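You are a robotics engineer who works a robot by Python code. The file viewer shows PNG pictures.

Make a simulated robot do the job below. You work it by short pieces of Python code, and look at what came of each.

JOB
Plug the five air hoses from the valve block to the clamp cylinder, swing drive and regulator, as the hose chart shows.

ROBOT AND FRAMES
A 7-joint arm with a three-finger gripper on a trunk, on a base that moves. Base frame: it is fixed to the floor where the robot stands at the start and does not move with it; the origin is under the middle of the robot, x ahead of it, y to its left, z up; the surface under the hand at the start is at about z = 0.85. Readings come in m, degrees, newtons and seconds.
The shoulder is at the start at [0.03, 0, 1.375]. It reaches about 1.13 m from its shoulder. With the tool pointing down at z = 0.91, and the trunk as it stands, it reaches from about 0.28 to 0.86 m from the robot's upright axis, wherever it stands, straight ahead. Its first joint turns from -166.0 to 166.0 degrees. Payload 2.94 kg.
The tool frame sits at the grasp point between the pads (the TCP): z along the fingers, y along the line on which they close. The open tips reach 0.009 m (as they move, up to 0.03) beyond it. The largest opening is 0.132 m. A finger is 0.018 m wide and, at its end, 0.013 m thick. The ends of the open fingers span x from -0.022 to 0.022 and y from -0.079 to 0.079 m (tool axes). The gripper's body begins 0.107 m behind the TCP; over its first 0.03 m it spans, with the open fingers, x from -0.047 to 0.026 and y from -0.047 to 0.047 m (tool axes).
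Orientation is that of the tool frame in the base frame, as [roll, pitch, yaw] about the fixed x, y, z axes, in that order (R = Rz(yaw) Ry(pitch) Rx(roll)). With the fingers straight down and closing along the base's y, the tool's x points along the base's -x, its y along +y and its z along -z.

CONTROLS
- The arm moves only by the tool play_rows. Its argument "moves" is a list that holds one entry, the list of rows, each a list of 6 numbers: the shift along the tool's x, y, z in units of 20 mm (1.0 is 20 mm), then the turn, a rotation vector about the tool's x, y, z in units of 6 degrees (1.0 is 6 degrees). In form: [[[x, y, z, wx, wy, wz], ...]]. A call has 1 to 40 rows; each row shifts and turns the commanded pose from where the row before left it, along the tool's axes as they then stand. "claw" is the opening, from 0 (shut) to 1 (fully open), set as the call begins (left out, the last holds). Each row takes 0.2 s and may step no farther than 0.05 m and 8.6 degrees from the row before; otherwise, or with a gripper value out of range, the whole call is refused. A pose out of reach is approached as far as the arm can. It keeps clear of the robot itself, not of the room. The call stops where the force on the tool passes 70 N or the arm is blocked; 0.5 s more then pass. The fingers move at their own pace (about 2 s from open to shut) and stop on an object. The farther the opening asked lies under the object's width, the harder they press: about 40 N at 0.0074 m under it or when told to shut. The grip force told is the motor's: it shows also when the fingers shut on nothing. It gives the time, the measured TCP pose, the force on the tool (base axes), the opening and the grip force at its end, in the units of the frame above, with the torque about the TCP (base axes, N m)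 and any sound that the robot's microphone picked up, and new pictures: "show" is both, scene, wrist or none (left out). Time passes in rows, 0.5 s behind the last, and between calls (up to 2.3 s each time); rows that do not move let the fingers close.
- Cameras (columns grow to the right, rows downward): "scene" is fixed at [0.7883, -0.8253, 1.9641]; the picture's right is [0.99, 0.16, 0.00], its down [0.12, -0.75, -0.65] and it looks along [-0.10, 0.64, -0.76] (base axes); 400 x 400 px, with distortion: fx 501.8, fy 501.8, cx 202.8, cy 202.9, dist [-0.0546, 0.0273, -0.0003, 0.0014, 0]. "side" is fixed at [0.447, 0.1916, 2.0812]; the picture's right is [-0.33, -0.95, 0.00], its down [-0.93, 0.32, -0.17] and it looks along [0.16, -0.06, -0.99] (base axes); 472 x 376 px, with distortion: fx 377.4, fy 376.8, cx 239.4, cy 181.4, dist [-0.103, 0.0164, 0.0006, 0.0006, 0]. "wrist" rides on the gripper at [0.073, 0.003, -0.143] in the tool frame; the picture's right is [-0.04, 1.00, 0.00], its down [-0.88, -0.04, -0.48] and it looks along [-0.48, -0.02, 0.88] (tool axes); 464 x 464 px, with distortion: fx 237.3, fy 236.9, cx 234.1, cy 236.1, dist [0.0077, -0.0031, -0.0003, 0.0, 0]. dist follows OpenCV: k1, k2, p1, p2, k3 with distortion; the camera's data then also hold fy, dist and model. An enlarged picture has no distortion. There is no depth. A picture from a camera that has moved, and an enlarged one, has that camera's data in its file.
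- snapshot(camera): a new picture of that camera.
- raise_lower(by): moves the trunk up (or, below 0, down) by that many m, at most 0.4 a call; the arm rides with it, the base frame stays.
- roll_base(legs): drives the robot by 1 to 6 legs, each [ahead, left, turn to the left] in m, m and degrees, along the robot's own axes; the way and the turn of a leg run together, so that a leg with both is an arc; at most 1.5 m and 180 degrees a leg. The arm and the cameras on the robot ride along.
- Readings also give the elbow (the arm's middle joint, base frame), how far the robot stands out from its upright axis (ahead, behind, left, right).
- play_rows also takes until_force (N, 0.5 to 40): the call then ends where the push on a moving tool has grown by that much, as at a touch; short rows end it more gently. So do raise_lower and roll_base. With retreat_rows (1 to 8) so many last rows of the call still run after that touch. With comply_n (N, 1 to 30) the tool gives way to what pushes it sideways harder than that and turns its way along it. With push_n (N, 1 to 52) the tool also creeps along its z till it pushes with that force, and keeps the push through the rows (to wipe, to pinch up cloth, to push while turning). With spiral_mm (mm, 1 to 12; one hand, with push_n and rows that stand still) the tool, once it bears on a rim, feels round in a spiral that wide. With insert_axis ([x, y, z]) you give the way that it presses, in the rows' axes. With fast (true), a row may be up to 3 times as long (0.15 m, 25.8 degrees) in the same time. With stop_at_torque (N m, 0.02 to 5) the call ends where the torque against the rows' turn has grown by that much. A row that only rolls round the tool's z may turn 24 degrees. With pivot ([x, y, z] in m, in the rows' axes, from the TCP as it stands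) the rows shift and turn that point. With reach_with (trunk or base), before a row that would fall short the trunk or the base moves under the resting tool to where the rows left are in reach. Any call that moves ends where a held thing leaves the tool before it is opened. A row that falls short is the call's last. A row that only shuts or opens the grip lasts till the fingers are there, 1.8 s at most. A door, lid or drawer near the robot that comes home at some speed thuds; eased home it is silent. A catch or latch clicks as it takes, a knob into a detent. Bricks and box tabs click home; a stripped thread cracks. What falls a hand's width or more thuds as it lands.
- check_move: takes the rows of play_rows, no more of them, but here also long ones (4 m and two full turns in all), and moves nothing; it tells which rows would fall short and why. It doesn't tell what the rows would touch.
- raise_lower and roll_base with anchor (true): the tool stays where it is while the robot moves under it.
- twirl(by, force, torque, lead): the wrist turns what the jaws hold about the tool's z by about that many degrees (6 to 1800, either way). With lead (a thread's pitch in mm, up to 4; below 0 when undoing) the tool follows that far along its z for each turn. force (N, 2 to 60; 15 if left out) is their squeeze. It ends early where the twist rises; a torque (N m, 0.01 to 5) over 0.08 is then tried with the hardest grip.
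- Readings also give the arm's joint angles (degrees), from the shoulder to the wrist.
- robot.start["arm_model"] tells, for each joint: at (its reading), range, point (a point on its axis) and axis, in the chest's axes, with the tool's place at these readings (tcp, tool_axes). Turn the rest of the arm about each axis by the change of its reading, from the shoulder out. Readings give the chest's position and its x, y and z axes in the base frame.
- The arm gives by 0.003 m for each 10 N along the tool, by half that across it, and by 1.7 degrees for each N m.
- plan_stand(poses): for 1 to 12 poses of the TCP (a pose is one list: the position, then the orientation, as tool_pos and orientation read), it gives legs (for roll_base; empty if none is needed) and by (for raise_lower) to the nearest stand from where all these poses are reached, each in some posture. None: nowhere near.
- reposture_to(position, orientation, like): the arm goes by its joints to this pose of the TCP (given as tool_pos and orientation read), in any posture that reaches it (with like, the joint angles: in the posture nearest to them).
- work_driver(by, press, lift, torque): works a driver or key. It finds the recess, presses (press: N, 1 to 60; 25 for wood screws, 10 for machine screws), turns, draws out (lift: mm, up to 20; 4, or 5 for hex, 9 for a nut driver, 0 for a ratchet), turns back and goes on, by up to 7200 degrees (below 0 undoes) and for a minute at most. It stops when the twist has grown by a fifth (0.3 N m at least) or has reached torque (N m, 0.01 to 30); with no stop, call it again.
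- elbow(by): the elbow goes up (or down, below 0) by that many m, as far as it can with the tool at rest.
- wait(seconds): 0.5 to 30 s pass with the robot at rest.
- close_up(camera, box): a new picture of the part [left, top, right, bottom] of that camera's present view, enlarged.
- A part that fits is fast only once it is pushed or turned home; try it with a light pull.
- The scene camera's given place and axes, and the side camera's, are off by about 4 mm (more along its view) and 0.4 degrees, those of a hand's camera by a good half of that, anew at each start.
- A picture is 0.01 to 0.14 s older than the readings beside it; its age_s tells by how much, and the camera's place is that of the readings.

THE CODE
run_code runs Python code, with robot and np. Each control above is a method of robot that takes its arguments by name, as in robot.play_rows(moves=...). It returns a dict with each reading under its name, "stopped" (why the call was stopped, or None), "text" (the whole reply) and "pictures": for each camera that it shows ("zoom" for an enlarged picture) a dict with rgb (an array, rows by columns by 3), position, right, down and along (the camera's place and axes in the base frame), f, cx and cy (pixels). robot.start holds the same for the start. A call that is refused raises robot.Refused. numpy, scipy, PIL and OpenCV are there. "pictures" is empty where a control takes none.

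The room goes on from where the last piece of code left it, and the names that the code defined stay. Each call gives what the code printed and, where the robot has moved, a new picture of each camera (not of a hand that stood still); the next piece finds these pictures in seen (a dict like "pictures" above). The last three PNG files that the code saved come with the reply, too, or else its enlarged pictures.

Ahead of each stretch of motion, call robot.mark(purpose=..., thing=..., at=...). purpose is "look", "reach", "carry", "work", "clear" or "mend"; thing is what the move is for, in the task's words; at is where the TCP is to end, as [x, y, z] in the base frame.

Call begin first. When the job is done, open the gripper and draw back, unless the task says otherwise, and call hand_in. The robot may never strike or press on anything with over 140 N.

Request:
begin()

```text
The code runs in /workdir/runs/start0.
t: 0.0
tool_pos: [0.4646, -0.2673, 1.1789]
orientation: [179.9, 0.0, 180.0]
wrist_force: [0.7, -0.3, 0.9]
moment: [0.0, -0.01, 0.0]
grip_width: 0.1318
finger_force: 0.1
joint angles: [31.8, 12.3, 24.9, 104.4, 0.1, 38.3, -31.9]
elbow: [0.211, -0.1131, 1.7467]
trunk travel left (down, up): [-0.439, 0.101]
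robot x, y, heading: [-0.0017, 0.0011, -0.2]
stands out: [0.531, 0.27, 0.27, 0.356]
chest position: [0.006, -0.0014, 1.3738]
chest axes: [[1.0, 0.0, -0.0038], [0.0, 1.0, 0.0011], [0.0038, -0.0011, 1.0]]
at 0 s; pictures: scene, wrist, side
```

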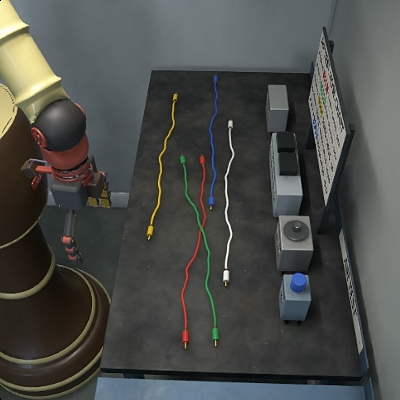

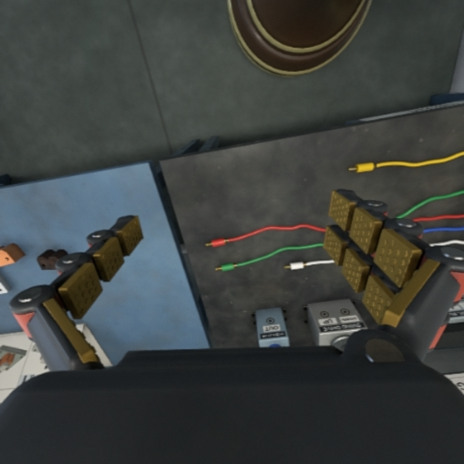

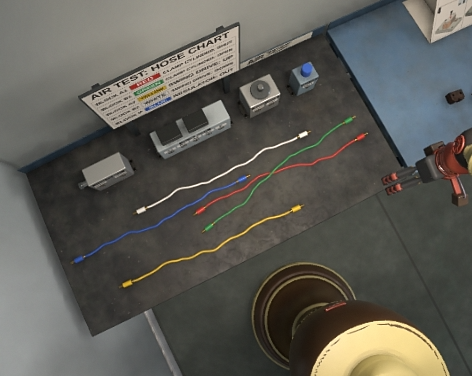

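```python
import cv2
from PIL import Image
print(robot.start.keys())
for k,v in robot.start.items():
    if k not in('pictures','text'): print(k,v)
for k,p in robot.start['pictures'].items():
    print(k,{a:b for a,b in p.items() if a!='rgb'})
r=robot.close_up(camera='side',box=[70,10,260,150])
print(r['text'])
Image.fromarray(r['pictures']['zoom']['rgb']).save('a.png')
print({a:b for a,b in r['pictures']['zoom'].items() if a!='rgb'})
r=robot.close_up(camera='side',box=[220,20,340,140])
Image.fromarray(r['pictures']['zoom']['rgb']).save('b.png')
r=robot.close_up(camera='side',box=[140,85,240,170])
Image.fromarray(r['pictures']['zoom']['rgb']).save('c.png')
```

```text
dict_keys(['stopped', 'text', 't', 'tool_pos', 'orientation', 'wrist_force', 'moment', 'grip_width', 'finger_force', 'joint angles', 'elbow', 'trunk travel left (down, up)', 'robot x, y, heading', 'stands out', 'chest position', 'chest axes', 'pictures', 'arm_model'])
stopped None
t 0.0
tool_pos [0.4646, -0.2673, 1.1789]
orientation [179.9, 0.0, 180.0]
wrist_force [0.7, -0.3, 0.9]
moment [0.0, -0.01, 0.0]
grip_width 0.1318
finger_force 0.1
joint angles [31.8, 12.3, 24.9, 104.4, 0.1, 38.3, -31.9]
elbow [0.211, -0.1131, 1.7467]
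trunk travel left (down, up) [-0.439, 0.101]
robot x, y, heading [-0.0017, 0.0011, -0.2]
stands out [0.531, 0.27, 0.27, 0.356]
chest position [0.006, -0.0014, 1.3738]
chest axes [[1.0, 0.0, -0.0038], [0.0, 1.0, 0.0011], [0.0038, -0.0011, 1.0]]
arm_model {'at': [31.8, 12.27, 24.88, 104.38, 0.12, 38.34, -31.89], 'range': [[-164.0, 164.0], [-84.0, 118.0], [-26.0, 95.0], [2.0, 147.0], [-164.0, 164.0], [-115.0, 115.0], [-172.0, 172.0]], 'point': [[0.0255, 0.0013, -0.1768], [0.0248, 0.0014, 0.0012], [0.0644, -0.0234, 0.2198], [0.2067, -0.1118, 0.3736], [0.3045, -0.1723, 0.2965], [0.4538, -0.2646, 0.0774], [0.4542, -0.2647, 0.0074]], 'axis': [[0.0038, -0.0011, -1.0], [0.5269, 0.8499, 0.0011], [0.5269, 0.8499, 0.0011], [0.5269, 0.8499, 0.0011], [0.5318, -0.3287, -0.7805], [0.5283, 0.849, 0.0024], [0.0064, -0.0012, -1.0]], 'slides': [False, False, False, False, False, False, False], 'tcp': [0.4555, -0.2649, -0.1906], 'tool_axes': [[-1.0, 0.0, -0.0064], [0.0, 1.0, -0.0012], [0.0064, -0.0012, -1.0]]}
scene {'position': array([ 0.7883, -0.8253,  1.9641]), 'right': array([0.9874, 0.1584, 0.    ]), 'down': array([ 0.1205, -0.7509, -0.6493]), 'along': array([-0.1029,  0.6411, -0.7605]), 'f': 501.8, 'cx': 202.8, 'cy': 202.9, 'fy': 501.8, 'dist': array([-0.0546,  0.0273, -0.0003,  0.0014,  0.    ]), 'model': 'radial', 'age_s': 0.043}
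wrist {'position': array([ 0.3909, -0.2645,  1.3213]), 'right': array([ 4.390e-02,  9.991e-01, -7.000e-04]), 'down': array([ 0.8791, -0.0383,  0.4751]), 'along': array([ 0.4746, -0.0214, -0.88  ]), 'f': 237.3, 'cx': 234.1, 'cy': 236.1, 'fy': 236.9, 'dist': array([ 0.0077, -0.0031, -0.0003,  0.    ,  0.    ]), 'model': 'radial', 'age_s': 0.02}
side {'position': array([0.447 , 0.1916, 2.0812]), 'right': array([-0.3266, -0.9452,  0.    ]), 'down': array([-0.9313,  0.3218, -0.1707]), 'along': array([ 0.1613, -0.0557, -0.9853]), 'f': 377.4, 'cx': 239.4, 'cy': 181.4, 'fy': 376.8, 'dist': array([-0.103 ,  0.0164,  0.0006,  0.0006,  0.    ]), 'model': 'radial', 'age_s': 0.033}
2.38 times; it has an f, cx and cy of its own
{'position': array([0.447 , 0.1916, 2.0812]), 'right': array([-0.3266, -0.9452,  0.    ]), 'down': array([-0.9313,  0.3218, -0.1707]), 'along': array([ 0.1613, -0.0557, -0.9853]), 'f': 898.2, 'cx': 421.8, 'cy': 439.3, 'age_s': 0.033}
at 0 s; pictures: a.png, b.png, c.png
```

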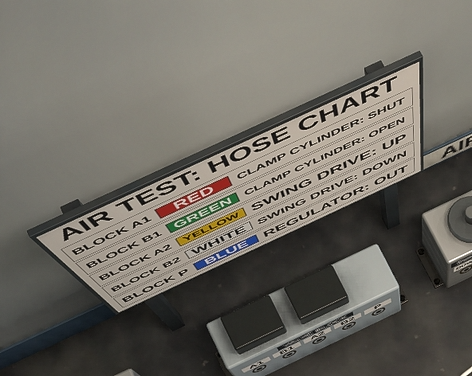

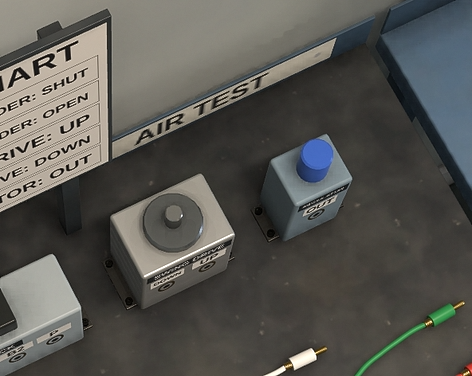

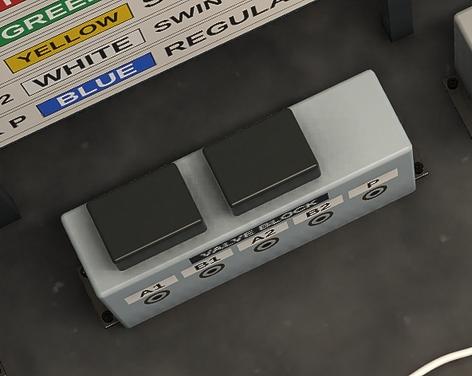

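```python
def cu(cam,box,name=None):
    r=robot.close_up(camera=cam,box=box)
    p=r['pictures']['zoom']
    if name: Image.fromarray(p['rgb']).save(name)
    return p
Z={}
Z['cyl']=cu('side',[70,135,150,200],'a.png')
Z['plugR']=cu('side',[290,100,375,165],'b.png')
Z['sc']=cu('scene',[170,250,250,360],'c.png')
```

```text
at 0 s; pictures: a.png, b.png, c.png
```

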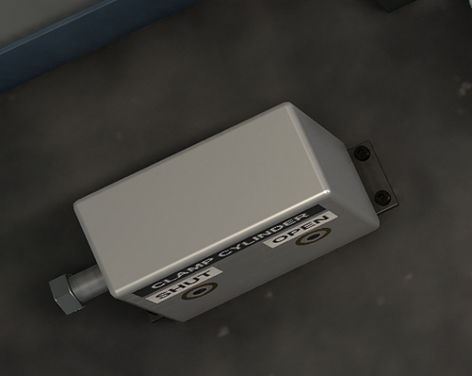

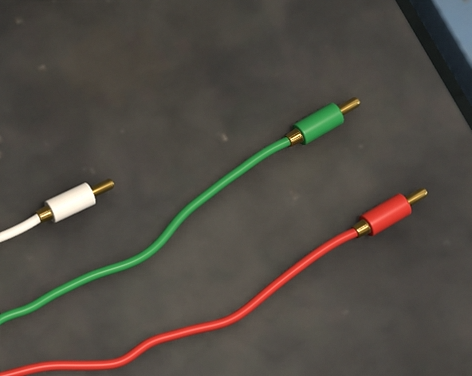

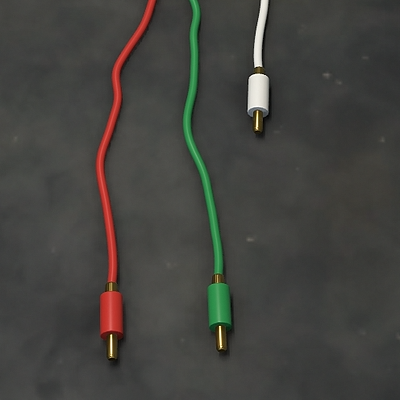

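```python
Z['w1']=cu('wrist',[240,285,380,355],'a.png')
Z['w2']=cu('wrist',[190,200,330,290],'b.png')
Z['sc2']=cu('scene',[130,60,340,270],'c.png')
```

```text
at 0 s; pictures: a.png, b.png, c.png
```

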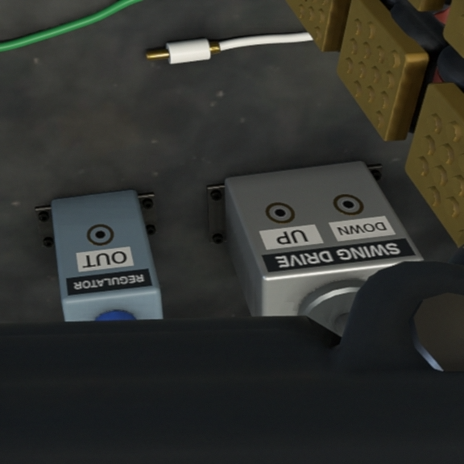

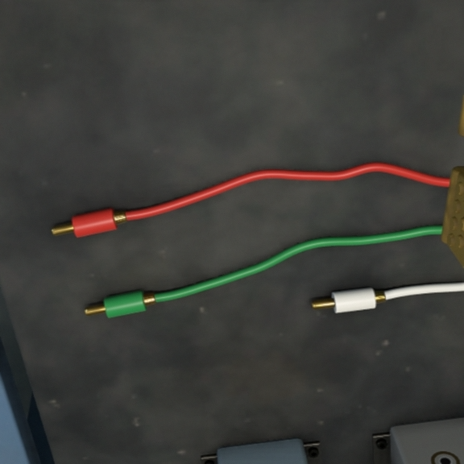

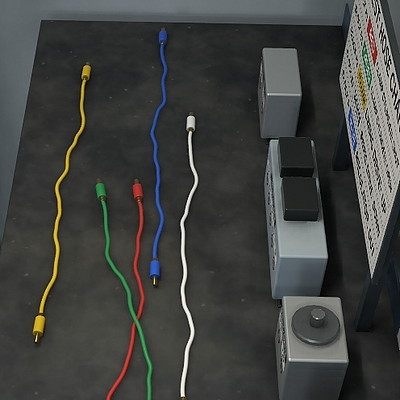

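```python
from scipy.spatial.transform import Rotation as Rot
from scipy.optimize import least_squares
np.set_printoptions(precision=4,suppress=True,linewidth=150)
def ray(p,uv):
    u,v=uv
    fx=p['f'];fy=p.get('fy',fx)
    if 'dist' in p:
        K=np.array([[fx,0,p['cx']],[0,fy,p['cy']],[0,0,1]])
        x,y=cv2.undistortPoints(np.array([[[u,v]]],float),K,np.array(p['dist'],float))[0,0]
    else:
        x=(u-p['cx'])/fx;y=(v-p['cy'])/fy
    d=x*np.array(p['right'])+y*np.array(p['down'])+np.array(p['along'])
    return np.array(p['position'],float),d/np.linalg.norm(d)
def proj(p,X):
    X=np.atleast_2d(X)-np.array(p['position'])
    c=np.stack([X@p['right'],X@p['down'],X@p['along']],1)
    fx=p['f'];fy=p.get('fy',fx)
    K=np.array([[fx,0,p['cx']],[0,fy,p['cy']],[0,0,1]])
    o=cv2.projectPoints(c.reshape(-1,1,3),np.zeros(3),np.zeros(3),K,np.array(p.get('dist',np.zeros(5)),float))[0][:,0]
    return o[0] if len(o)==1 else o
def onz(p,uv,z):
    o,d=ray(p,uv);return o+d*(z-o[2])/d[2]
def tri(*pairs):
    A=np.zeros((3,3));b=np.zeros(3);rs=[]
    for p,uv in pairs:
        o,d=ray(p,uv);M=np.eye(3)-np.outer(d,d);A+=M;b+=M@o;rs.append((o,M))
    X=np.linalg.solve(A,b)
    return X,[round(float(np.linalg.norm(M@(X-o))),4) for o,M in rs]
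S0=robot.start['pictures']
rough={'redA':((202,159),(201,210)),'redB':((185,336),(361,137)),
'greenA':((183,159),(209,227)),'greenB':((215,335),(347,120)),
'yellowA':((174,97),(127,283)),'yellowB':((150,231),(296,208)),
'whiteA':((230,123),(141,210)),'whiteB':((226,275),(302,135)),
'blueA':((215,78),(79,259)),'blueB':((211,201),(243,178))}
P0={}
for k,(a,b) in rough.items():
    X,e=tri((S0['scene'],a),(S0['side'],b));P0[k]=X;print(k,X,e)
def cuat(cam,X,half,pic=None):
    pic=pic or S0[cam]
    u,v=proj(pic,X)
    H,W=pic['rgb'].shape[:2]
    hw=half*W/H
    l=min(max(u-hw,0),W-2*hw);t=min(max(v-half,0),H-2*half)
    return cu(cam,[int(l),int(t),int(l+2*hw),int(t+2*half)])
ZP={}
for k in P0:
    ZP[k]=(cuat('scene',P0[k],22),cuat('side',P0[k],20))
def sheet(ims,n,name):
    h=max(i.shape[0] for i in ims);w=max(i.shape[1] for i in ims)
    rows=(len(ims)+n-1)//n
    S=np.zeros((rows*h,n*w,3),np.uint8)
    for i,im in enumerate(ims): S[i//n*h:i//n*h+im.shape[0],i%n*w:i%n*w+im.shape[1]]=im
    Image.fromarray(S).save(name)
sheet([ZP[k][0]['rgb'] for k in P0],4,'a.png')
sheet([ZP[k][1]['rgb'] for k in P0],4,'b.png')
print(ZP['redA'][0]['rgb'].shape,ZP['redA'][1]['rgb'].shape,ZP['redA'][0]['f'],ZP['redA'][1]['f'])
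```

```text
redA [0.6034 0.2726 0.8681] [0.0062, 0.0062]
redB [ 0.6598 -0.3141  0.8655] [0.0039, 0.0039]
greenA [0.5439 0.2657 0.8656] [0.0069, 0.0069]
greenB [ 0.7309 -0.2955  0.8569] [0.0016, 0.0016]
yellowA [0.4571 0.5692 0.8638] [0.0044, 0.0044]
yellowB [ 0.5075 -0.0211  0.8618] [0.0041, 0.0041]
whiteA [0.6677 0.4585 0.8649] [0.0065, 0.0065]
whiteB [ 0.7327 -0.1278  0.8594] [0.0043, 0.0043]
blueA [0.5816 0.6985 0.8657] [0.0073, 0.0073]
blueB [0.6575 0.1094 0.8658] [0.0048, 0.0048]
(400, 400, 3) (376, 472, 3) 4550.8 3526.8
at 0 s; pictures: a.png, b.png
```

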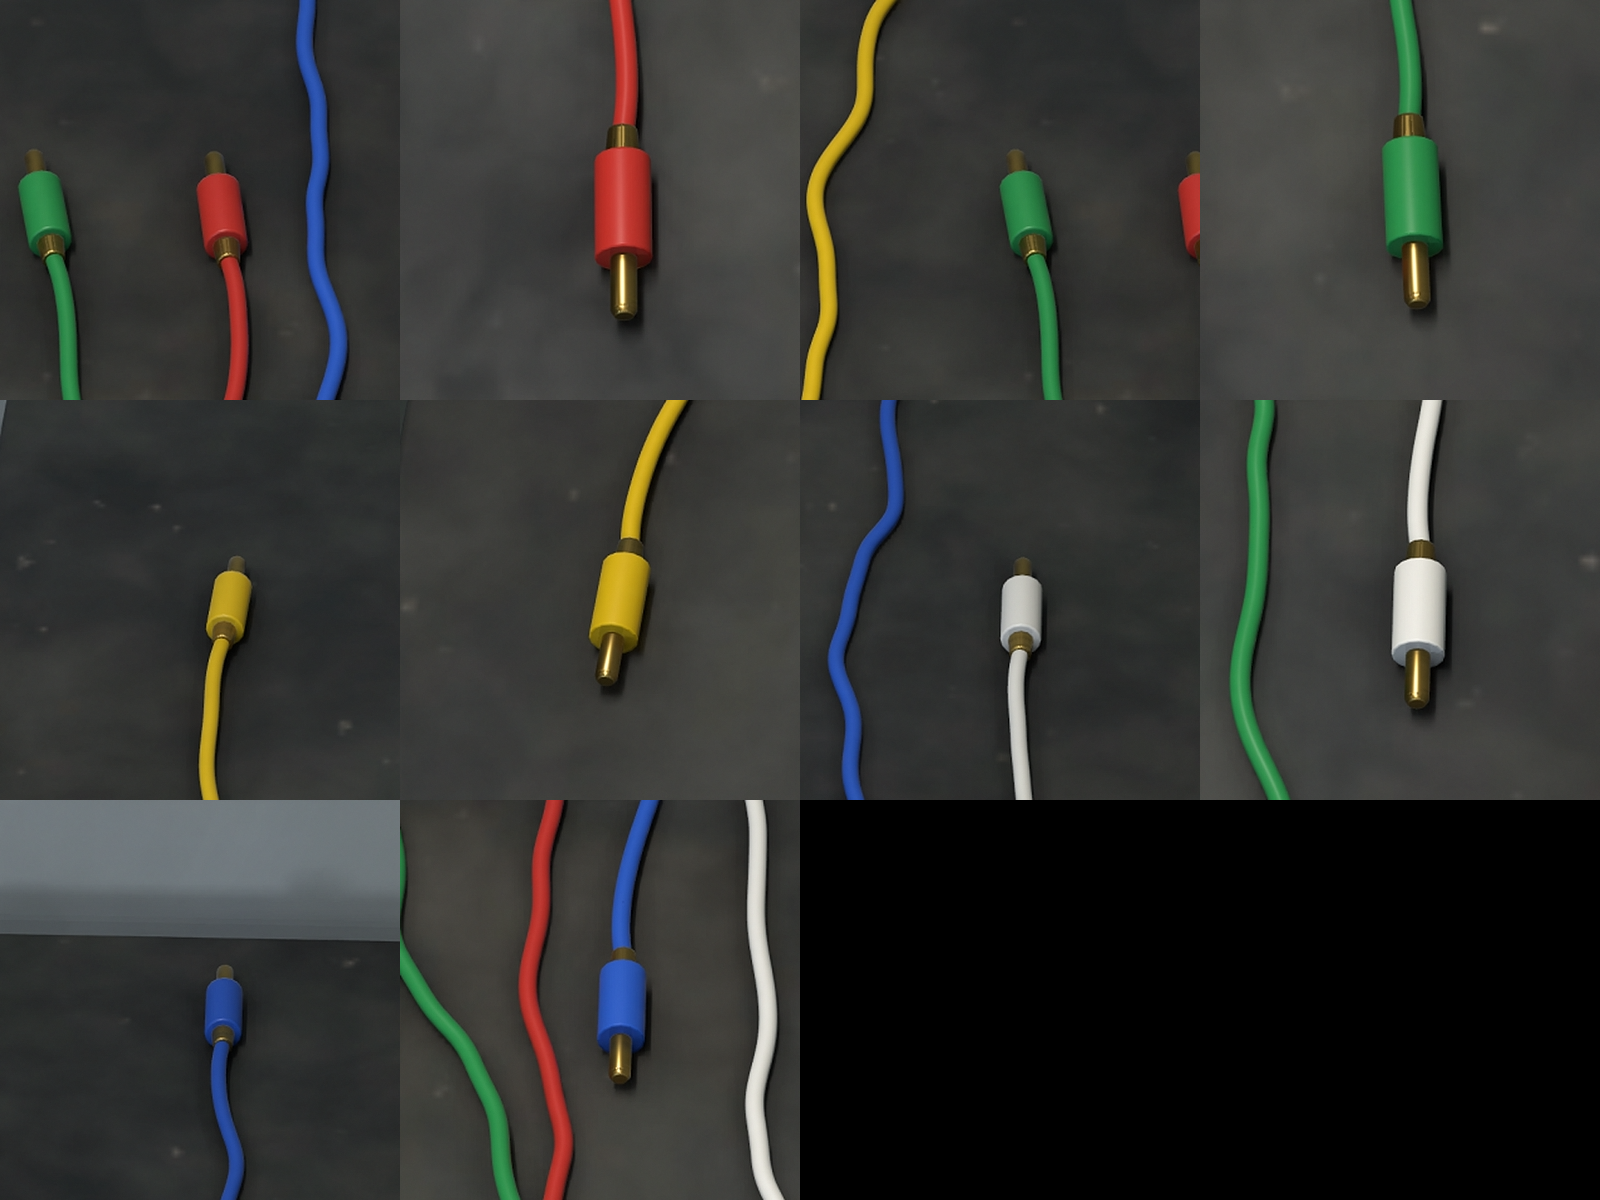

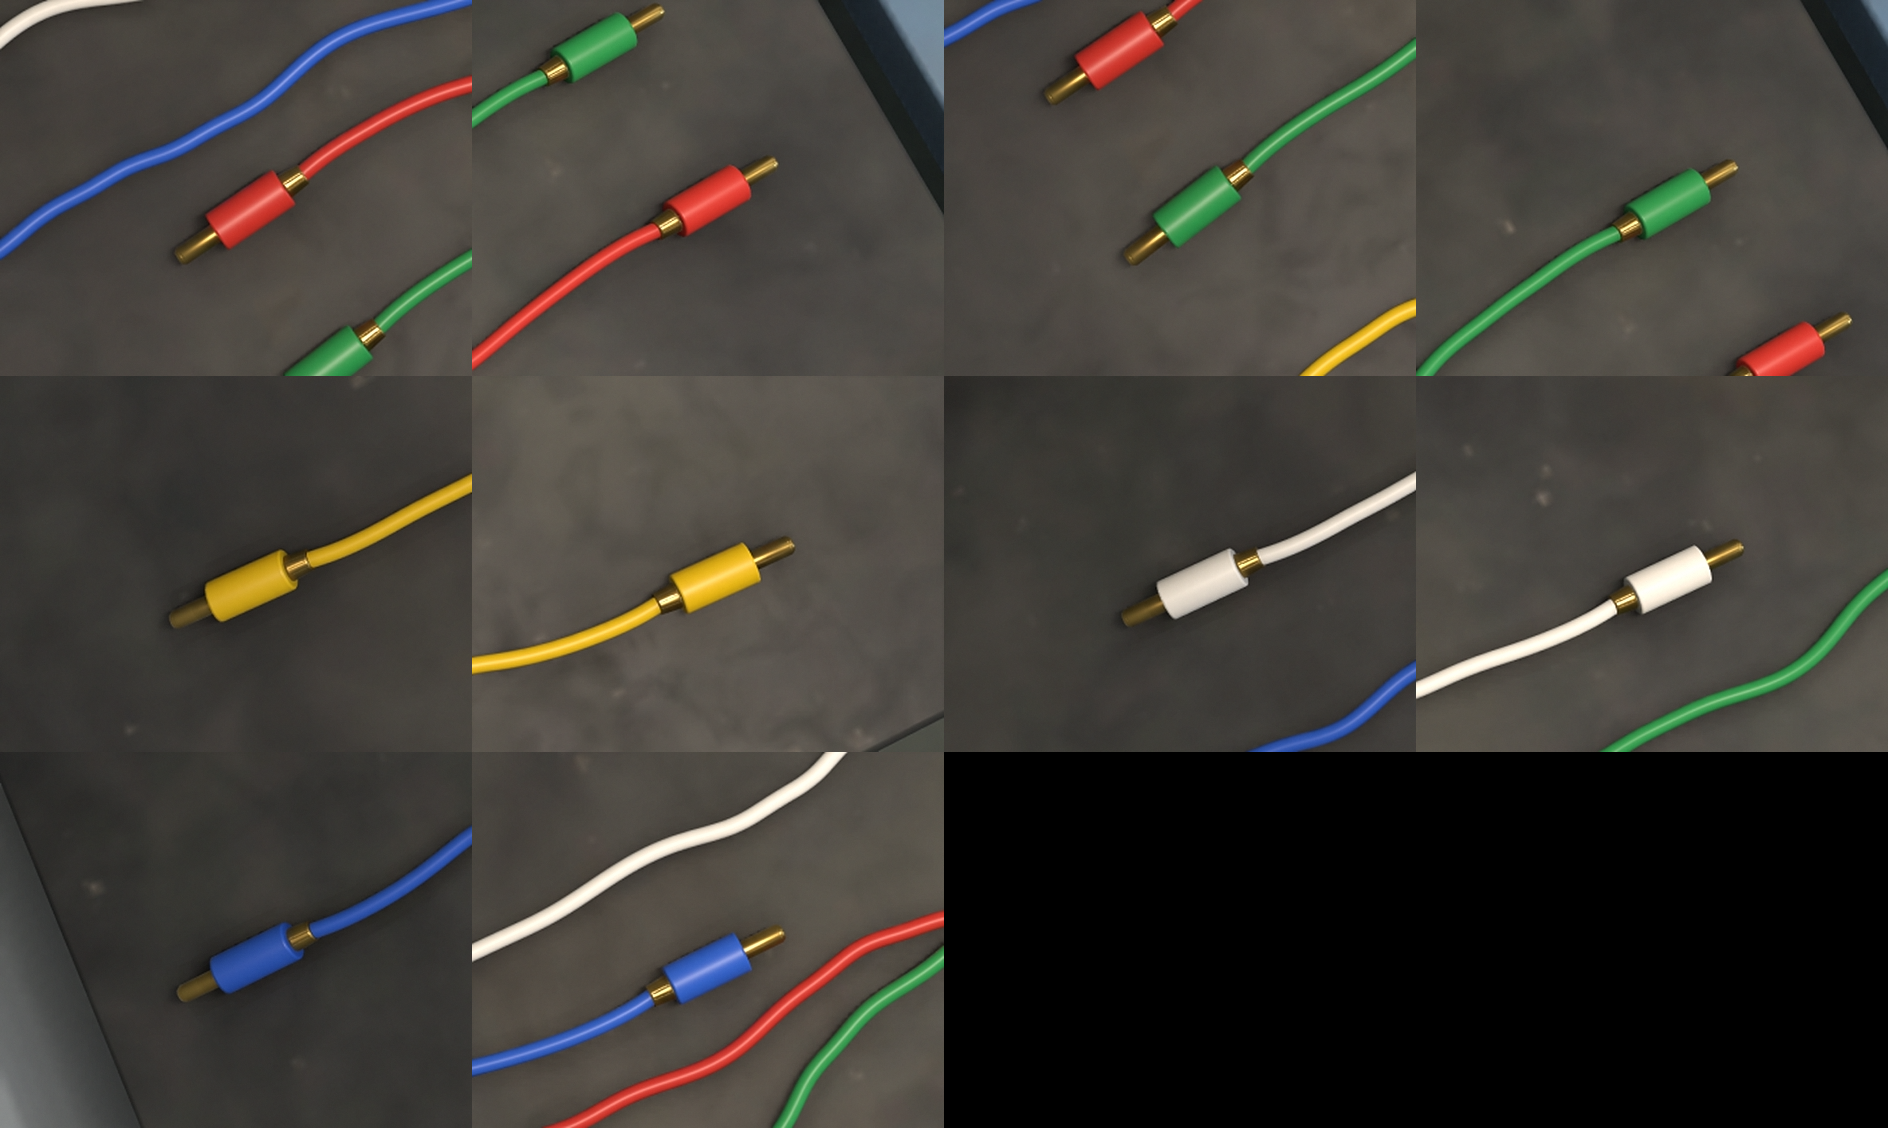

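```python
D={}
D['side_reg']=cu('side',[280,55,330,95]);D['side_sw']=cu('side',[230,70,290,118]);D['side_b1']=cu('side',[145,120,195,160]);D['side_b2']=cu('side',[185,97,240,141]);D['side_cyl']=cu('side',[75,148,140,198])
sheet([D[k]['rgb'] for k in ['side_reg','side_sw','side_b1','side_b2','side_cyl']],3,'a.png')
D['sc_reg']=cu('scene',[265,265,325,325]);D['sc_sw']=cu('scene',[262,210,325,273]);D['sc_b1']=cu('scene',[260,165,315,220]);D['sc_b2']=cu('scene',[255,125,310,180]);D['sc_cyl']=cu('scene',[250,80,305,135])
sheet([D[k]['rgb'] for k in ['sc_reg','sc_sw','sc_b1','sc_b2','sc_cyl']],3,'b.png')
D['w_reg']=cu('wrist',[245,300,295,350]);D['w_sw']=cu('wrist',[300,292,365,357]);D['w_pl']=cu('wrist',[200,232,245,277]);D['w_wh']=cu('wrist',[275,245,315,285]);D['w_ye']=cu('wrist',[345,148,385,188]);D['w_bl']=cu('wrist',[400,270,464,334])
sheet([D[k]['rgb'] for k in ['w_reg','w_sw','w_pl','w_wh','w_ye','w_bl']],3,'c.png')
```

```text
at 0 s; pictures: a.png, b.png, c.png
```

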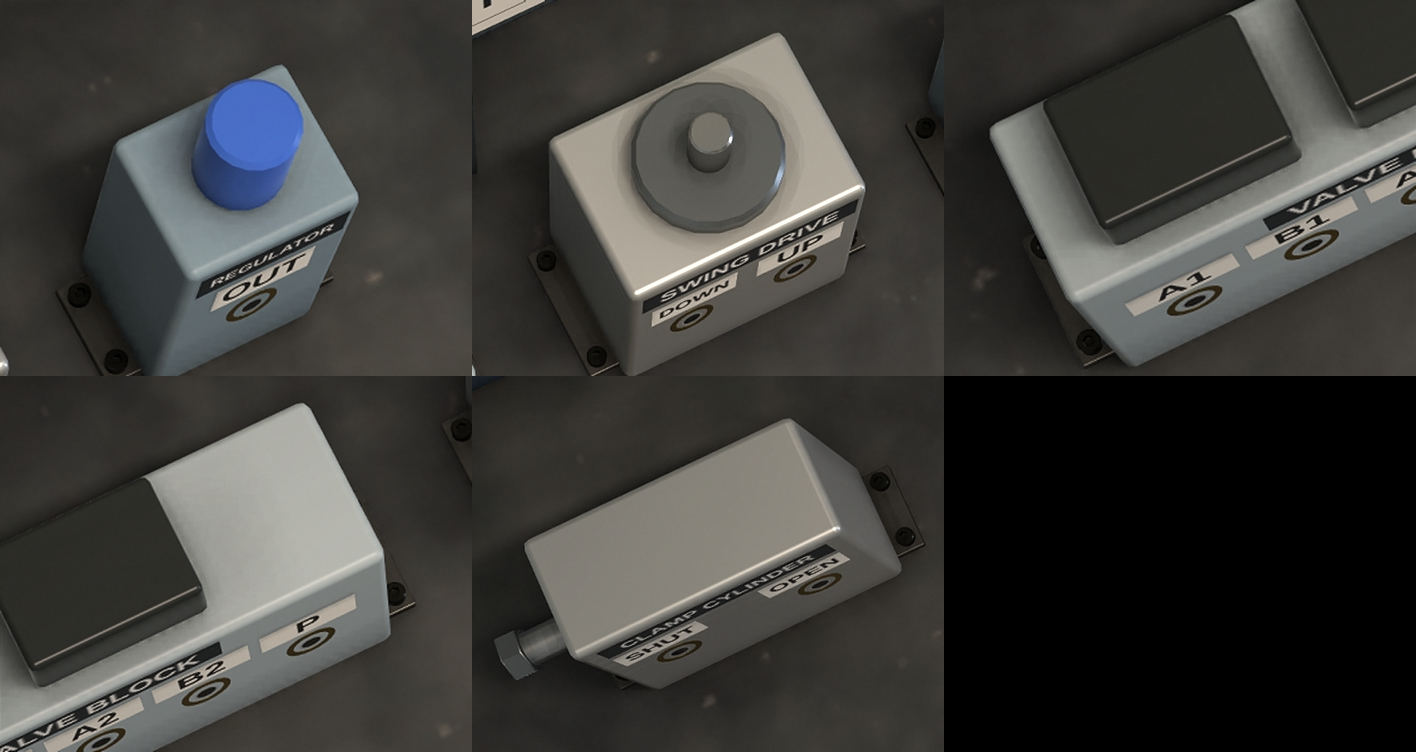

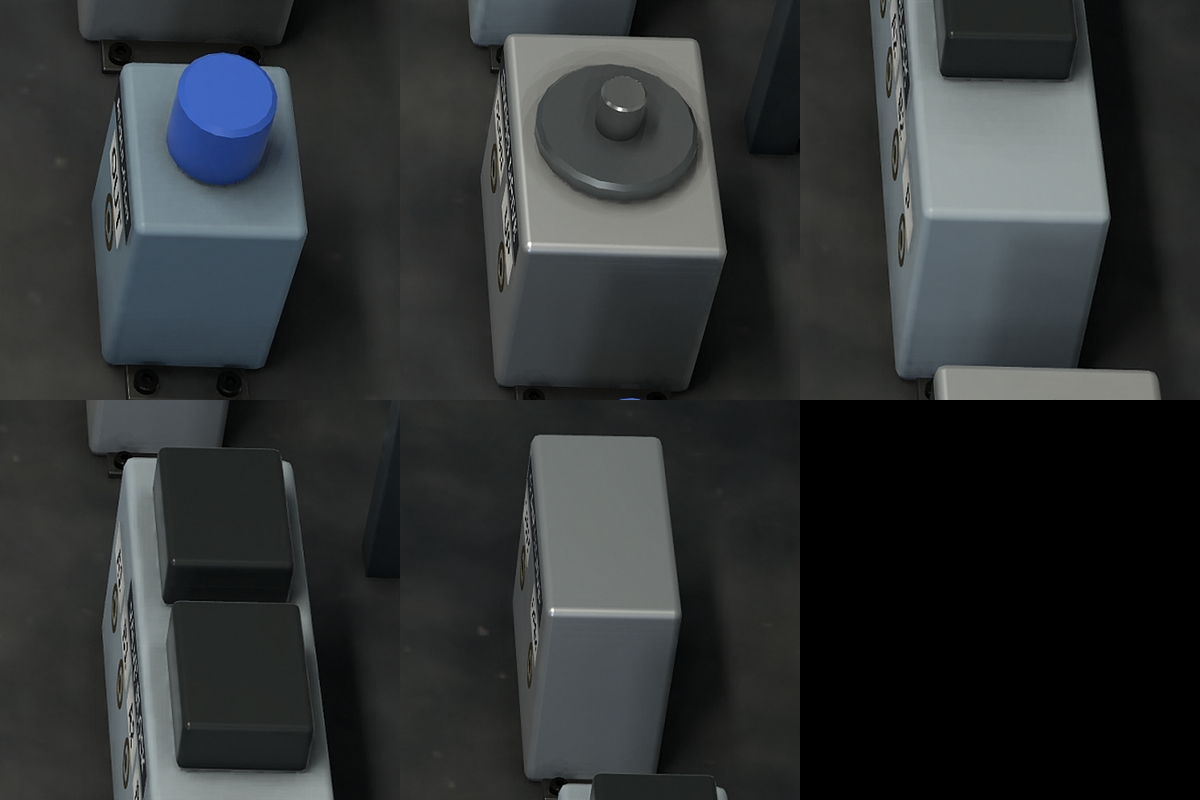

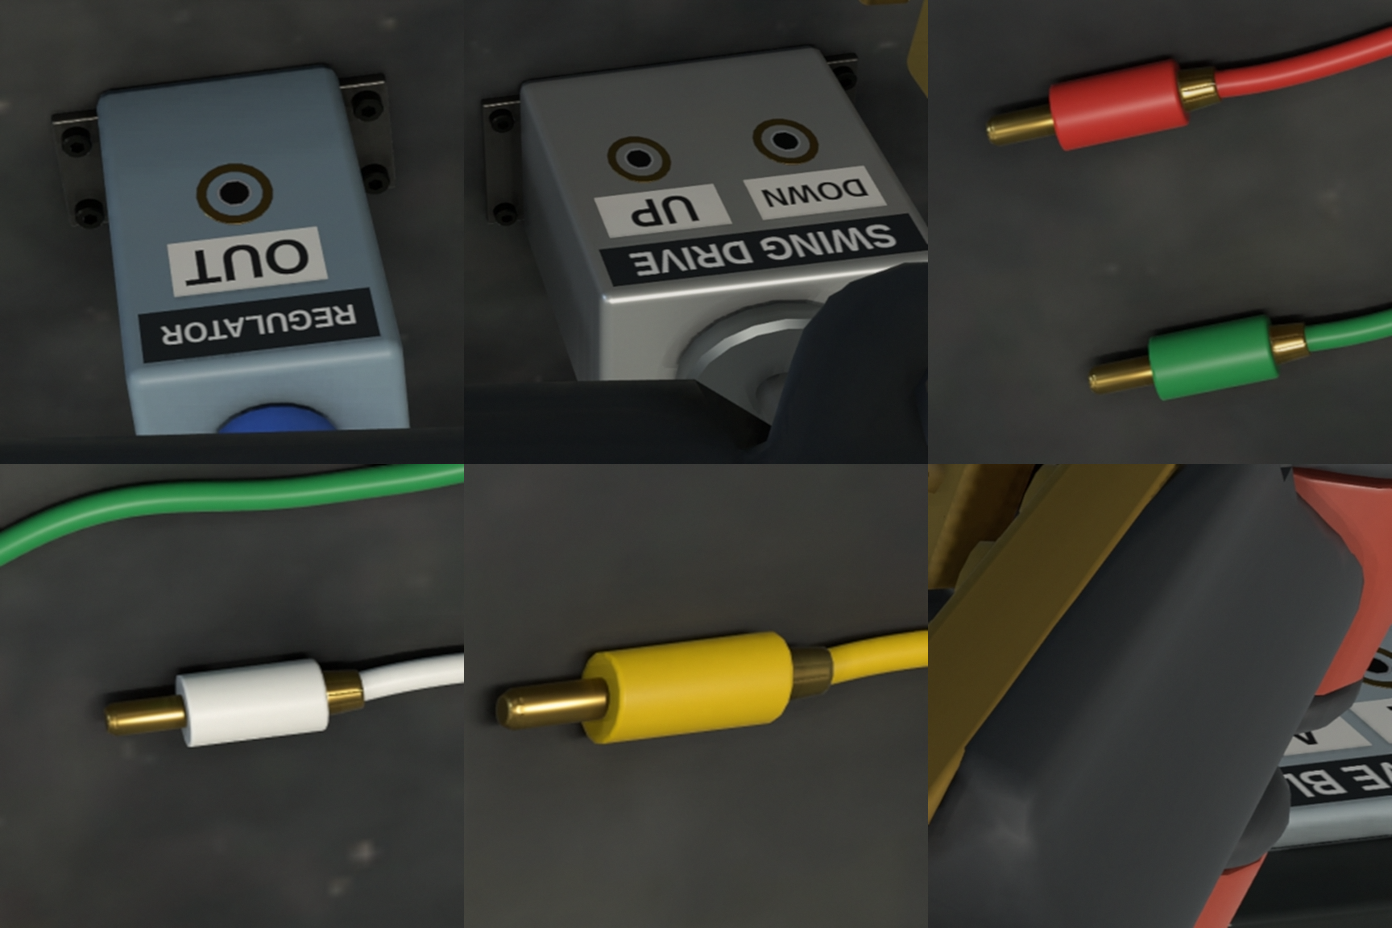

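```python
OBS=[] # (name, camtype, pic, uv)
def ob(n,c,p,uv): OBS.append((n,c,p,np.array(uv,float)))
for n,k,uv in [('OUT','side_reg',(251,304)),('knob','side_reg',(254,122)),('scr1','side_reg',(79,294)),('scr2','side_reg',(115,360)),('DOWN','side_sw',(219,318)),('UP','side_sw',(323,269)),('shaft','side_sw',(239,131)),
 ('A1','side_b1',(250,300)),('B1','side_b1',(367,246)),('P','side_b2',(310,265)),('B2','side_b2',(205,315)),('A2','side_b2',(101,365)),('SHUT','side_cyl',(207,275)),('OPEN','side_cyl',(347,207))]: ob(n,'side',D[k],uv)
for n,k,uv in [('OUT','sc_reg',(109,222)),('knob','sc_reg',(227,93)),('scr2','sc_reg',(120,50)),('DOWN','sc_sw',(94,171)),('UP','sc_sw',(101,267)),('shaft','sc_sw',(223,92)),('P','sc_b1',(102,243)),('B2','sc_b1',(95,158)),('A2','sc_b1',(88,77)),
 ('A1','sc_b2',(115,211)),('B1','sc_b2',(120,287)),('SHUT','sc_cyl',(122,170)),('OPEN','sc_cyl',(130,266))]:
    if n!='scr2': ob(n,'scene',D[k],uv)
for n,k,uv in [('OUT','w_reg',(234,193)),('scr2','w_reg',(368,106)),('scr1','w_reg',(376,180)),('UP','w_sw',(175,159)),('DOWN','w_sw',(321,141)),('redB','w_pl',(192,105)),('greenB','w_pl',(285,358)),('whiteB','w_wh',(253,238)),('yellowB','w_ye',(224,223))]: ob(n,'wrist',D[k],uv)
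names=list(P0)
for k,uv in zip(names,[(222,210),(223,208),(226,210),(213,197),(229,207),(219,202),(221,210),(219,212),(224,210),(222,205)]): ob(k,'scene',ZP[k][0],uv)
for k,uv in zip(names,[(250,209),(236,200),(253,206),(253,203),(251,209),(243,202),(258,207),(253,203),(256,206),(236,216)]): ob(k,'side',ZP[k][1],uv)
tips=[(178,257),(305,161),(182,259),(321,166),(170,245),(322,168),(179,243),(327,170),(179,242),(312,181)]
backs=[(304,176),(185,230),(304,167),(204,232),(306,183),(186,229),(316,180),(199,229),(313,179),(179,244)]
CAL={c:np.zeros(6) for c in('scene','side','wrist')}
def corr(p,c,cal=None):
    x=(CAL if cal is None else cal)[c]
    A=np.stack([p['right'],p['down'],p['along']],1)
    U,_,Vt=np.linalg.svd(A);A=U@Vt
    B=A@Rot.from_rotvec(x[3:]).as_matrix()
    q=dict(p);q['position']=np.array(p['position'])+A@x[:3];q['right'],q['down'],q['along']=B.T
    return q
pn=sorted(set(o[0] for o in OBS))
X0={n:tri(*[(o[2],o[3]) for o in OBS if o[0]==n])[0] for n in pn}
ports=['SHUT','OPEN','A1','B1','A2','B2','P','DOWN','UP','OUT']
def res(x):
    cal={'scene':x[:6],'side':x[6:12],'wrist':x[12:18]}
    X=dict(zip(pn,x[18:].reshape(-1,3)))
    r=[]
    for n,c,p,uv in OBS: r+=list((proj(corr(p,c,cal),X[n])-uv)/1.5)
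    for c,s in(('scene',1),('side',1),('wrist',.6)):
        r+=list(cal[c][:3]/(np.array([.003,.003,.005])*s))+list(cal[c][3:]/(np.radians(.3)*s))
    zs=np.array([X[k][2] for k in names]);r+=list((zs-zs.mean())/0.0005)
    return np.array(r)
sol=least_squares(res,np.concatenate([np.zeros(18)]+[X0[n] for n in pn]),x_scale=0.001)
x=sol.x;CAL={'scene':x[:6],'side':x[6:12],'wrist':x[12:18]};X=dict(zip(pn,x[18:].reshape(-1,3)))
print(sol.cost,np.abs(sol.fun).max())
for c in CAL: print(c,CAL[c][:3],np.degrees(CAL[c][3:]))
for n in ports+['knob','shaft','scr1','scr2']: print(n,X[n])
PL={}
for k,t,b in zip(names,tips,backs):
    p=corr(ZP[k][1],'side');T=onz(p,t,X[k][2]);B=onz(p,b,X[k][2]);d=(T-B)/np.linalg.norm(T-B)
    PL[k]=(X[k],d);print(k,X[k],np.degrees(np.arctan2(d[1],d[0])).round(1),(T-X[k])@d,(B-X[k])@d)
```

```text
10.502407055549174 1.3718625581079398
scene [-0.0013  0.0002  0.0001] [-0.1255 -0.2756 -0.0457]
side [-0.0014  0.0009  0.0008] [ 0.0218 -0.1199  0.2583]
wrist [-0.0005  0.0006  0.0003] [ 0.1105 -0.0748 -0.0908]
SHUT [0.7781 0.5505 0.8867]
OPEN [0.7872 0.4803 0.8878]
A1 [0.8097 0.3056 0.8866]
B1 [0.815  0.2608 0.8863]
A2 [0.8209 0.2151 0.8866]
B2 [0.8268 0.1706 0.8869]
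P [0.8325 0.1256 0.8873]
DOWN [ 0.8494 -0.0095  0.8883]
UP [ 0.8553 -0.0595  0.8892]
OUT [ 0.8727 -0.1945  0.8894]
knob [ 0.9027 -0.1901  0.9791]
shaft [ 0.892  -0.0292  0.9754]
scr1 [ 0.9121 -0.1461  0.8508]
scr2 [ 0.8828 -0.1499  0.8497]
redA [0.6008 0.2785 0.8528] 103.8 0.02937827933376123 -0.022430189034169747
redB [ 0.6576 -0.3131  0.8523] -79.3 0.030619081697395648 -0.022491558802206196
greenA [0.5401 0.2697 0.8525] 107.8 0.030301424744441984 -0.02232185308454512
greenB [ 0.7267 -0.2962  0.8523] -79.5 0.029913941171224243 -0.021826115811632473
yellowA [0.4538 0.5751 0.8521] 95.0 0.030840435320056578 -0.02080386032730897
yellowB [ 0.5027 -0.0188  0.8521] -85.3 0.029908181624154394 -0.022616093974266997
whiteA [0.6653 0.4628 0.8526] 95.9 0.03000767348828212 -0.022650592705253186
whiteB [ 0.7302 -0.1302  0.8522] -84.1 0.030465365372182068 -0.021783122441368916
blueA [0.5793 0.7064 0.8522] 96.2 0.030098554396653654 -0.0223202959050483
blueB [0.6543 0.1153 0.8523] -83.6 0.029574710006256815 -0.022446757683007145
at 0 s; pictures: none, as the robot has not moved
```

```python
PP=np.array([X[n] for n in ports]);c=np.polyfit(PP[:,1],PP[:,0],1);TH=np.arctan(-c[0]);print(np.degrees(TH))
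NU=np.array([np.cos(TH),np.sin(TH),0]);NV=np.array([-np.sin(TH),np.cos(TH),0]);NZ=np.array([0,0,1.])
def uvz(p): return np.array([p@NU,p@NV,p[2]])
def xyz(u,v,z): return u*NU+v*NV+z*NZ
for n in ports+names: print(n,uvz(X[n]))
sd=corr(S0['side'],'side');sc=corr(S0['scene'],'scene')
for uv in[(92,335),(250,258),(385,192),(25,172)]: print('bench',uvz(onz(sd,uv,.845)))
for uv in[(152,71),(100,370),(362,376),(310,73)]: print('bench',uvz(onz(sc,uv,.845)))
print('chart top L',[uvz(tri((sd,(80,97)),(sc,(324,27)))[0])],'top R',uvz(tri((sd,(240,23)),(sc,(351,130)))[0]))
print('block top',uvz(tri((corr(D['side_b2'],'side'),(381,176)),(corr(D['sc_b1'],'scene'),(124,215)))[0]))
print('sol top',uvz(tri((corr(D['side_b2'],'side'),(199,211)),(corr(D['sc_b1'],'scene'),(146,34)))[0]))
a=cu('scene',[10,130,130,250]);b=cu('side',[370,130,472,211]);c=cu('scene',[0,60,200,400])
sheet([a['rgb'],b['rgb'],c['rgb']],3,'a.png')
a=cu('wrist',[0,190,180,370]);b=cu('wrist',[300,170,464,334]);sheet([a['rgb'],b['rgb']],2,'b.png')
```

```text
7.227708772136329
SHUT [0.8411 0.4482 0.8867]
OPEN [0.8413 0.3774 0.8878]
A1 [0.8417 0.2013 0.8866]
B1 [0.8413 0.1562 0.8863]
A2 [0.8415 0.1101 0.8866]
B2 [0.8417 0.0652 0.8869]
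P [0.8417 0.0199 0.8873]
DOWN [ 0.8415 -0.1163  0.8883]
UP [ 0.841  -0.1666  0.8892]
OUT [ 0.8413 -0.3027  0.8894]
redA [0.631  0.2007 0.8528]
redB [ 0.613  -0.3933  0.8523]
greenA [0.5698 0.1996 0.8525]
greenB [ 0.6837 -0.3853  0.8523]
yellowA [0.5226 0.5134 0.8521]
yellowB [ 0.4964 -0.0819  0.8521]
whiteA [0.7183 0.3754 0.8526]
whiteB [ 0.708  -0.221   0.8522]
blueA [0.6636 0.6279 0.8522]
blueB [0.6636 0.032  0.8523]
bench [0.4247 0.6891 0.845 ]
bench [0.4213 0.1243 0.845 ]
bench [ 0.4106 -0.3776  0.845 ]
bench [1.0227 0.6923 0.845 ]
bench [0.4217 0.6816 0.845 ]
bench [ 0.4207 -0.4794  0.845 ]
bench [ 1.0197 -0.4728  0.845 ]
bench [1.0188 0.6886 0.845 ]
chart top L [array([0.9546, 0.3233, 1.2468])] top R [ 0.9548 -0.1039  1.2536]
block top [ 0.8429 -0.0138  0.9425]
sol top [0.8521 0.0549 0.9689]
at 0 s; pictures: a.png, b.png
```

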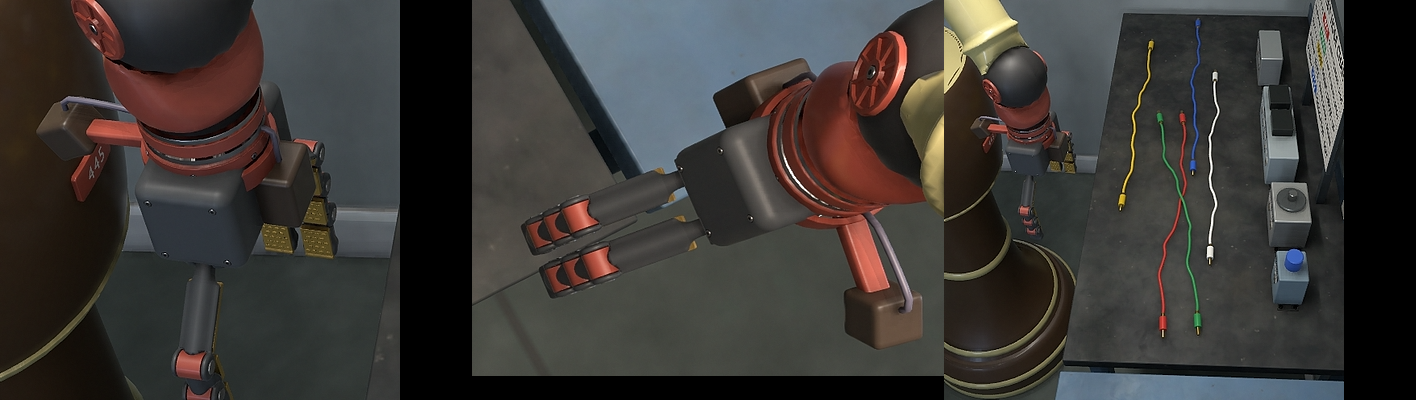

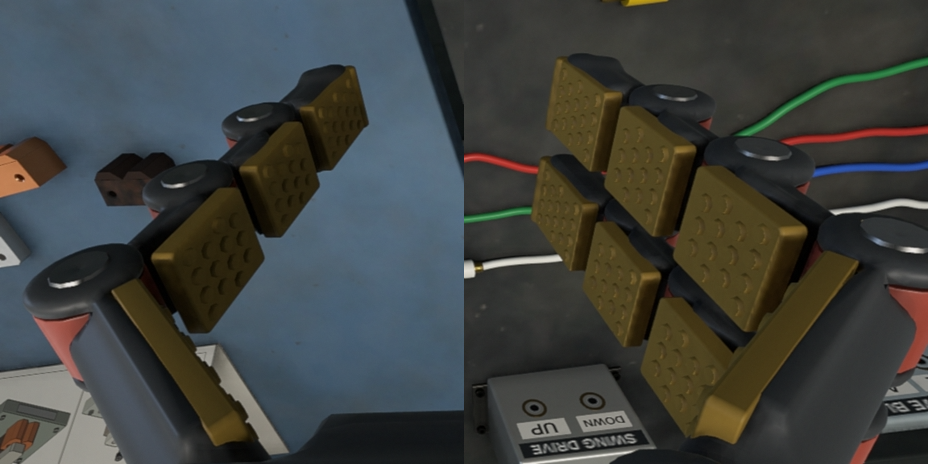

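```python
def Rh(h):  # tool down, tool -x along heading h (deg)
    return Rot.from_euler('xyz',[180,0,180+h],degrees=True).as_matrix()
HIN=np.degrees(TH)
ST={'r':robot.start}
def pose(r=None):
    r=r or ST['r'];return np.array(r['tool_pos']),Rot.from_euler('xyz',r['orientation'],degrees=True).as_matrix()
def show(r):
    ST['r']=r;p,R=pose(r)
    print('t',r['t'],'stopped',r['stopped'],'uvz',uvz(p),'ori',r['orientation'],'F(uvz)',uvz(np.array(r['wrist_force'])).round(1),'M',r['moment'],'w',r['grip_width'],'ff',r['finger_force'])
    ex=[l for l in r['text'].split('\n') if not l.startswith(('t:','tool_pos','orientation','wrist_force','moment','grip_width','finger_force','joint angles','elbow','trunk travel','robot x','stands out','chest'))]
    if ex: print('   ',ex)
    return r
B=xyz(0.10,0.075,0)
ps=[list(xyz(u,v,z))+[180,0,180+h] for u,v,z,h in[(.825,.448,.91,HIN),(.825,-.303,.91,HIN),(.664,.62,.875,96),(.496,-.075,.875,-85),(.613,-.385,.875,-80)]]
print(robot.plan_stand(poses=ps)['text'])
robot.mark(purpose='reach',thing='white hose, left plug',at=list(X['whiteA']+[0,0,.023]))
r=show(robot.roll_base(legs=[[B[0]+.0017,B[1]-.0011,0]]));print(r['text'])
```

```text
legs: [[0.3, 0.15, 0.0]]
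by: 0.0
t 1.9 stopped None uvz [ 0.5327 -0.2484  1.1766] ori [179.9, -0.1, -179.9] F(uvz) [1.3 0.  0.6] M [0.01, 0.0, 0.01] w 0.1318 ff 0.0
t: 1.9
tool_pos: [0.5597, -0.1794, 1.1766]
orientation: [179.9, -0.1, -179.9]
wrist_force: [1.3, 0.2, 0.6]
moment: [0.01, 0.0, 0.01]
grip_width: 0.1318
finger_force: 0.0
joint angles: [31.7, 12.4, 24.8, 104.3, 0.1, 38.5, -31.8]
elbow: [0.3099, -0.0266, 1.749]
trunk travel left (down, up): [-0.439, 0.101]
robot x, y, heading: [0.0927, 0.0832, 0.3]
stands out: [0.533, 0.283, 0.271, 0.355]
chest position: [0.0996, 0.0864, 1.3744]
chest axes: [[1.0, 0.0013, -0.0045], [-0.0013, 1.0, 0.0005], [0.0045, -0.0005, 1.0]]
at 2 s; pictures: scene, wrist, side
```

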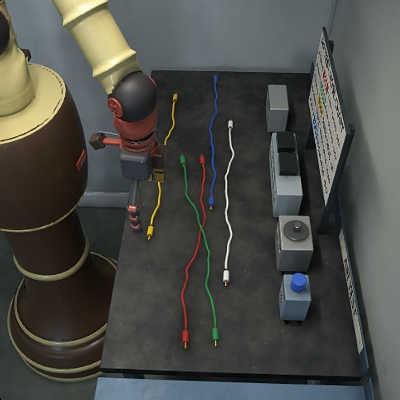

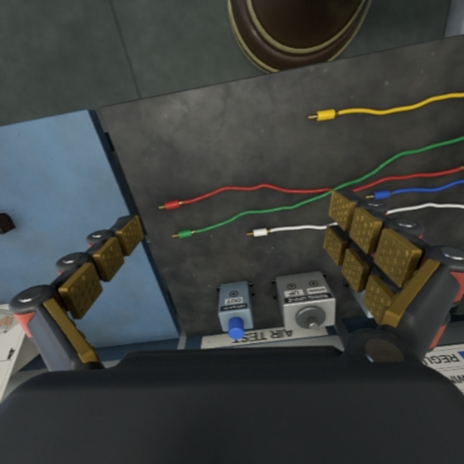

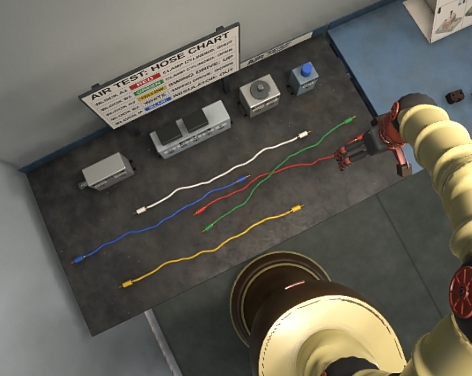

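```python
from scipy.spatial.transform import Slerp
from scipy.interpolate import PchipInterpolator
def torows(poses,start=None):
    p,R=start or pose();rows=[]
    for q,Q in poses:
        rows.append([float(a) for a in list(R.T@(q-p)/0.02)+list(np.degrees(Rot.from_matrix(R.T@Q).as_rotvec())/6)]);p,R=q,Q
    return rows
def path(wps,vmax=0.04,wmax=7.5,start=None,blend=0.04,acc=0.012,vend=0.004):
    """smooth path through waypoints [(pos,R)], corners rounded, eased in and out"""
    p,R=start or pose();W=[(p,R)]+[(np.array(a,float),b) for a,b in wps]
    L=[max(np.linalg.norm(W[i+1][0]-W[i][0]),np.degrees(Rot.from_matrix(W[i][1].T@W[i+1][1]).magnitude())*vmax/wmax,1e-5) for i in range(len(W)-1)]
    s=np.concatenate([[0],np.cumsum(L)]);T=s[-1]
    Pw=np.array([w[0] for w in W]);rv=np.array([Rot.from_matrix(W[0][1].T@W[0][1]).as_rotvec() for w in W])
    sl=Slerp(s,Rot.from_matrix([w[1] for w in W]))
    def at(t):
        b=min(blend,t,T-t);ts=np.clip(t+np.linspace(-b,b,15),0,T)
        return np.array([np.interp(ts,s,Pw[:,i]).mean() for i in range(3)]),sl(ts).mean().as_matrix()
    ts=[];t=0
    while t<T:
        v=min(vmax,np.sqrt(2*acc*t)+acc*.6,np.sqrt(2*acc*max(T-t,0))*.6+vend);t+=v;ts.append(t)
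    ts=np.array(ts)*T/ts[-1]
    return [at(min(t,T)) for t in ts]
def go(wps,claw=None,vmax=0.04,wmax=7.5,blend=0.04,start=None,extra=0,**kw):
    rows=torows(path(wps,vmax,wmax,start,blend),start)+[[0.]*6]*extra
    assert len(rows)<=40,len(rows)
    if claw is not None: kw['claw']=claw
    return show(robot.play_rows(moves=[rows],**kw))
for u,v,z,h in[(.825,.448,.91,HIN),(.825,-.303,.91,HIN),(.664,.62,.875,96),(.496,-.075,.875,-85),(.613,-.385,.875,-80)]:
    print(robot.check_move(moves=[torows([(xyz(u,v,z),Rh(h))])])['text'])
W1=seen['wrist']
E={}
for n in['OUT','UP','redB','greenB','whiteB','yellowB','blueB']:
    E[n]=cuat('wrist',X[n],22,corr(W1,'wrist'))
ims=[]
for n,p in E.items():
    im=p['rgb'].copy()
    for m in X:
        u,v=proj(corr(p,'wrist'),X[m])
        if 0<u<464 and 0<v<464: cv2.drawMarker(im,(int(round(u)),int(round(v))),(255,0,255),cv2.MARKER_CROSS,12,1);print(n,m,round(u,1),round(v,1))
    ims.append(im)
sheet(ims,4,'a.png')
```

```text
every row is in reach
every row is in reach
every row is in reach
every row is in reach
every row is in reach
OUT OUT 235.0 235.3
OUT scr1 439.2 243.6
OUT scr2 422.1 148.0
UP UP 241.5 238.8
redB redB 234.3 236.2
greenB greenB 240.8 234.9
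whiteB whiteB 236.3 240.9
yellowB yellowB 241.5 239.4
blueB blueB 241.0 236.4
at 2 s; pictures: scene, wrist, side, a.png
```

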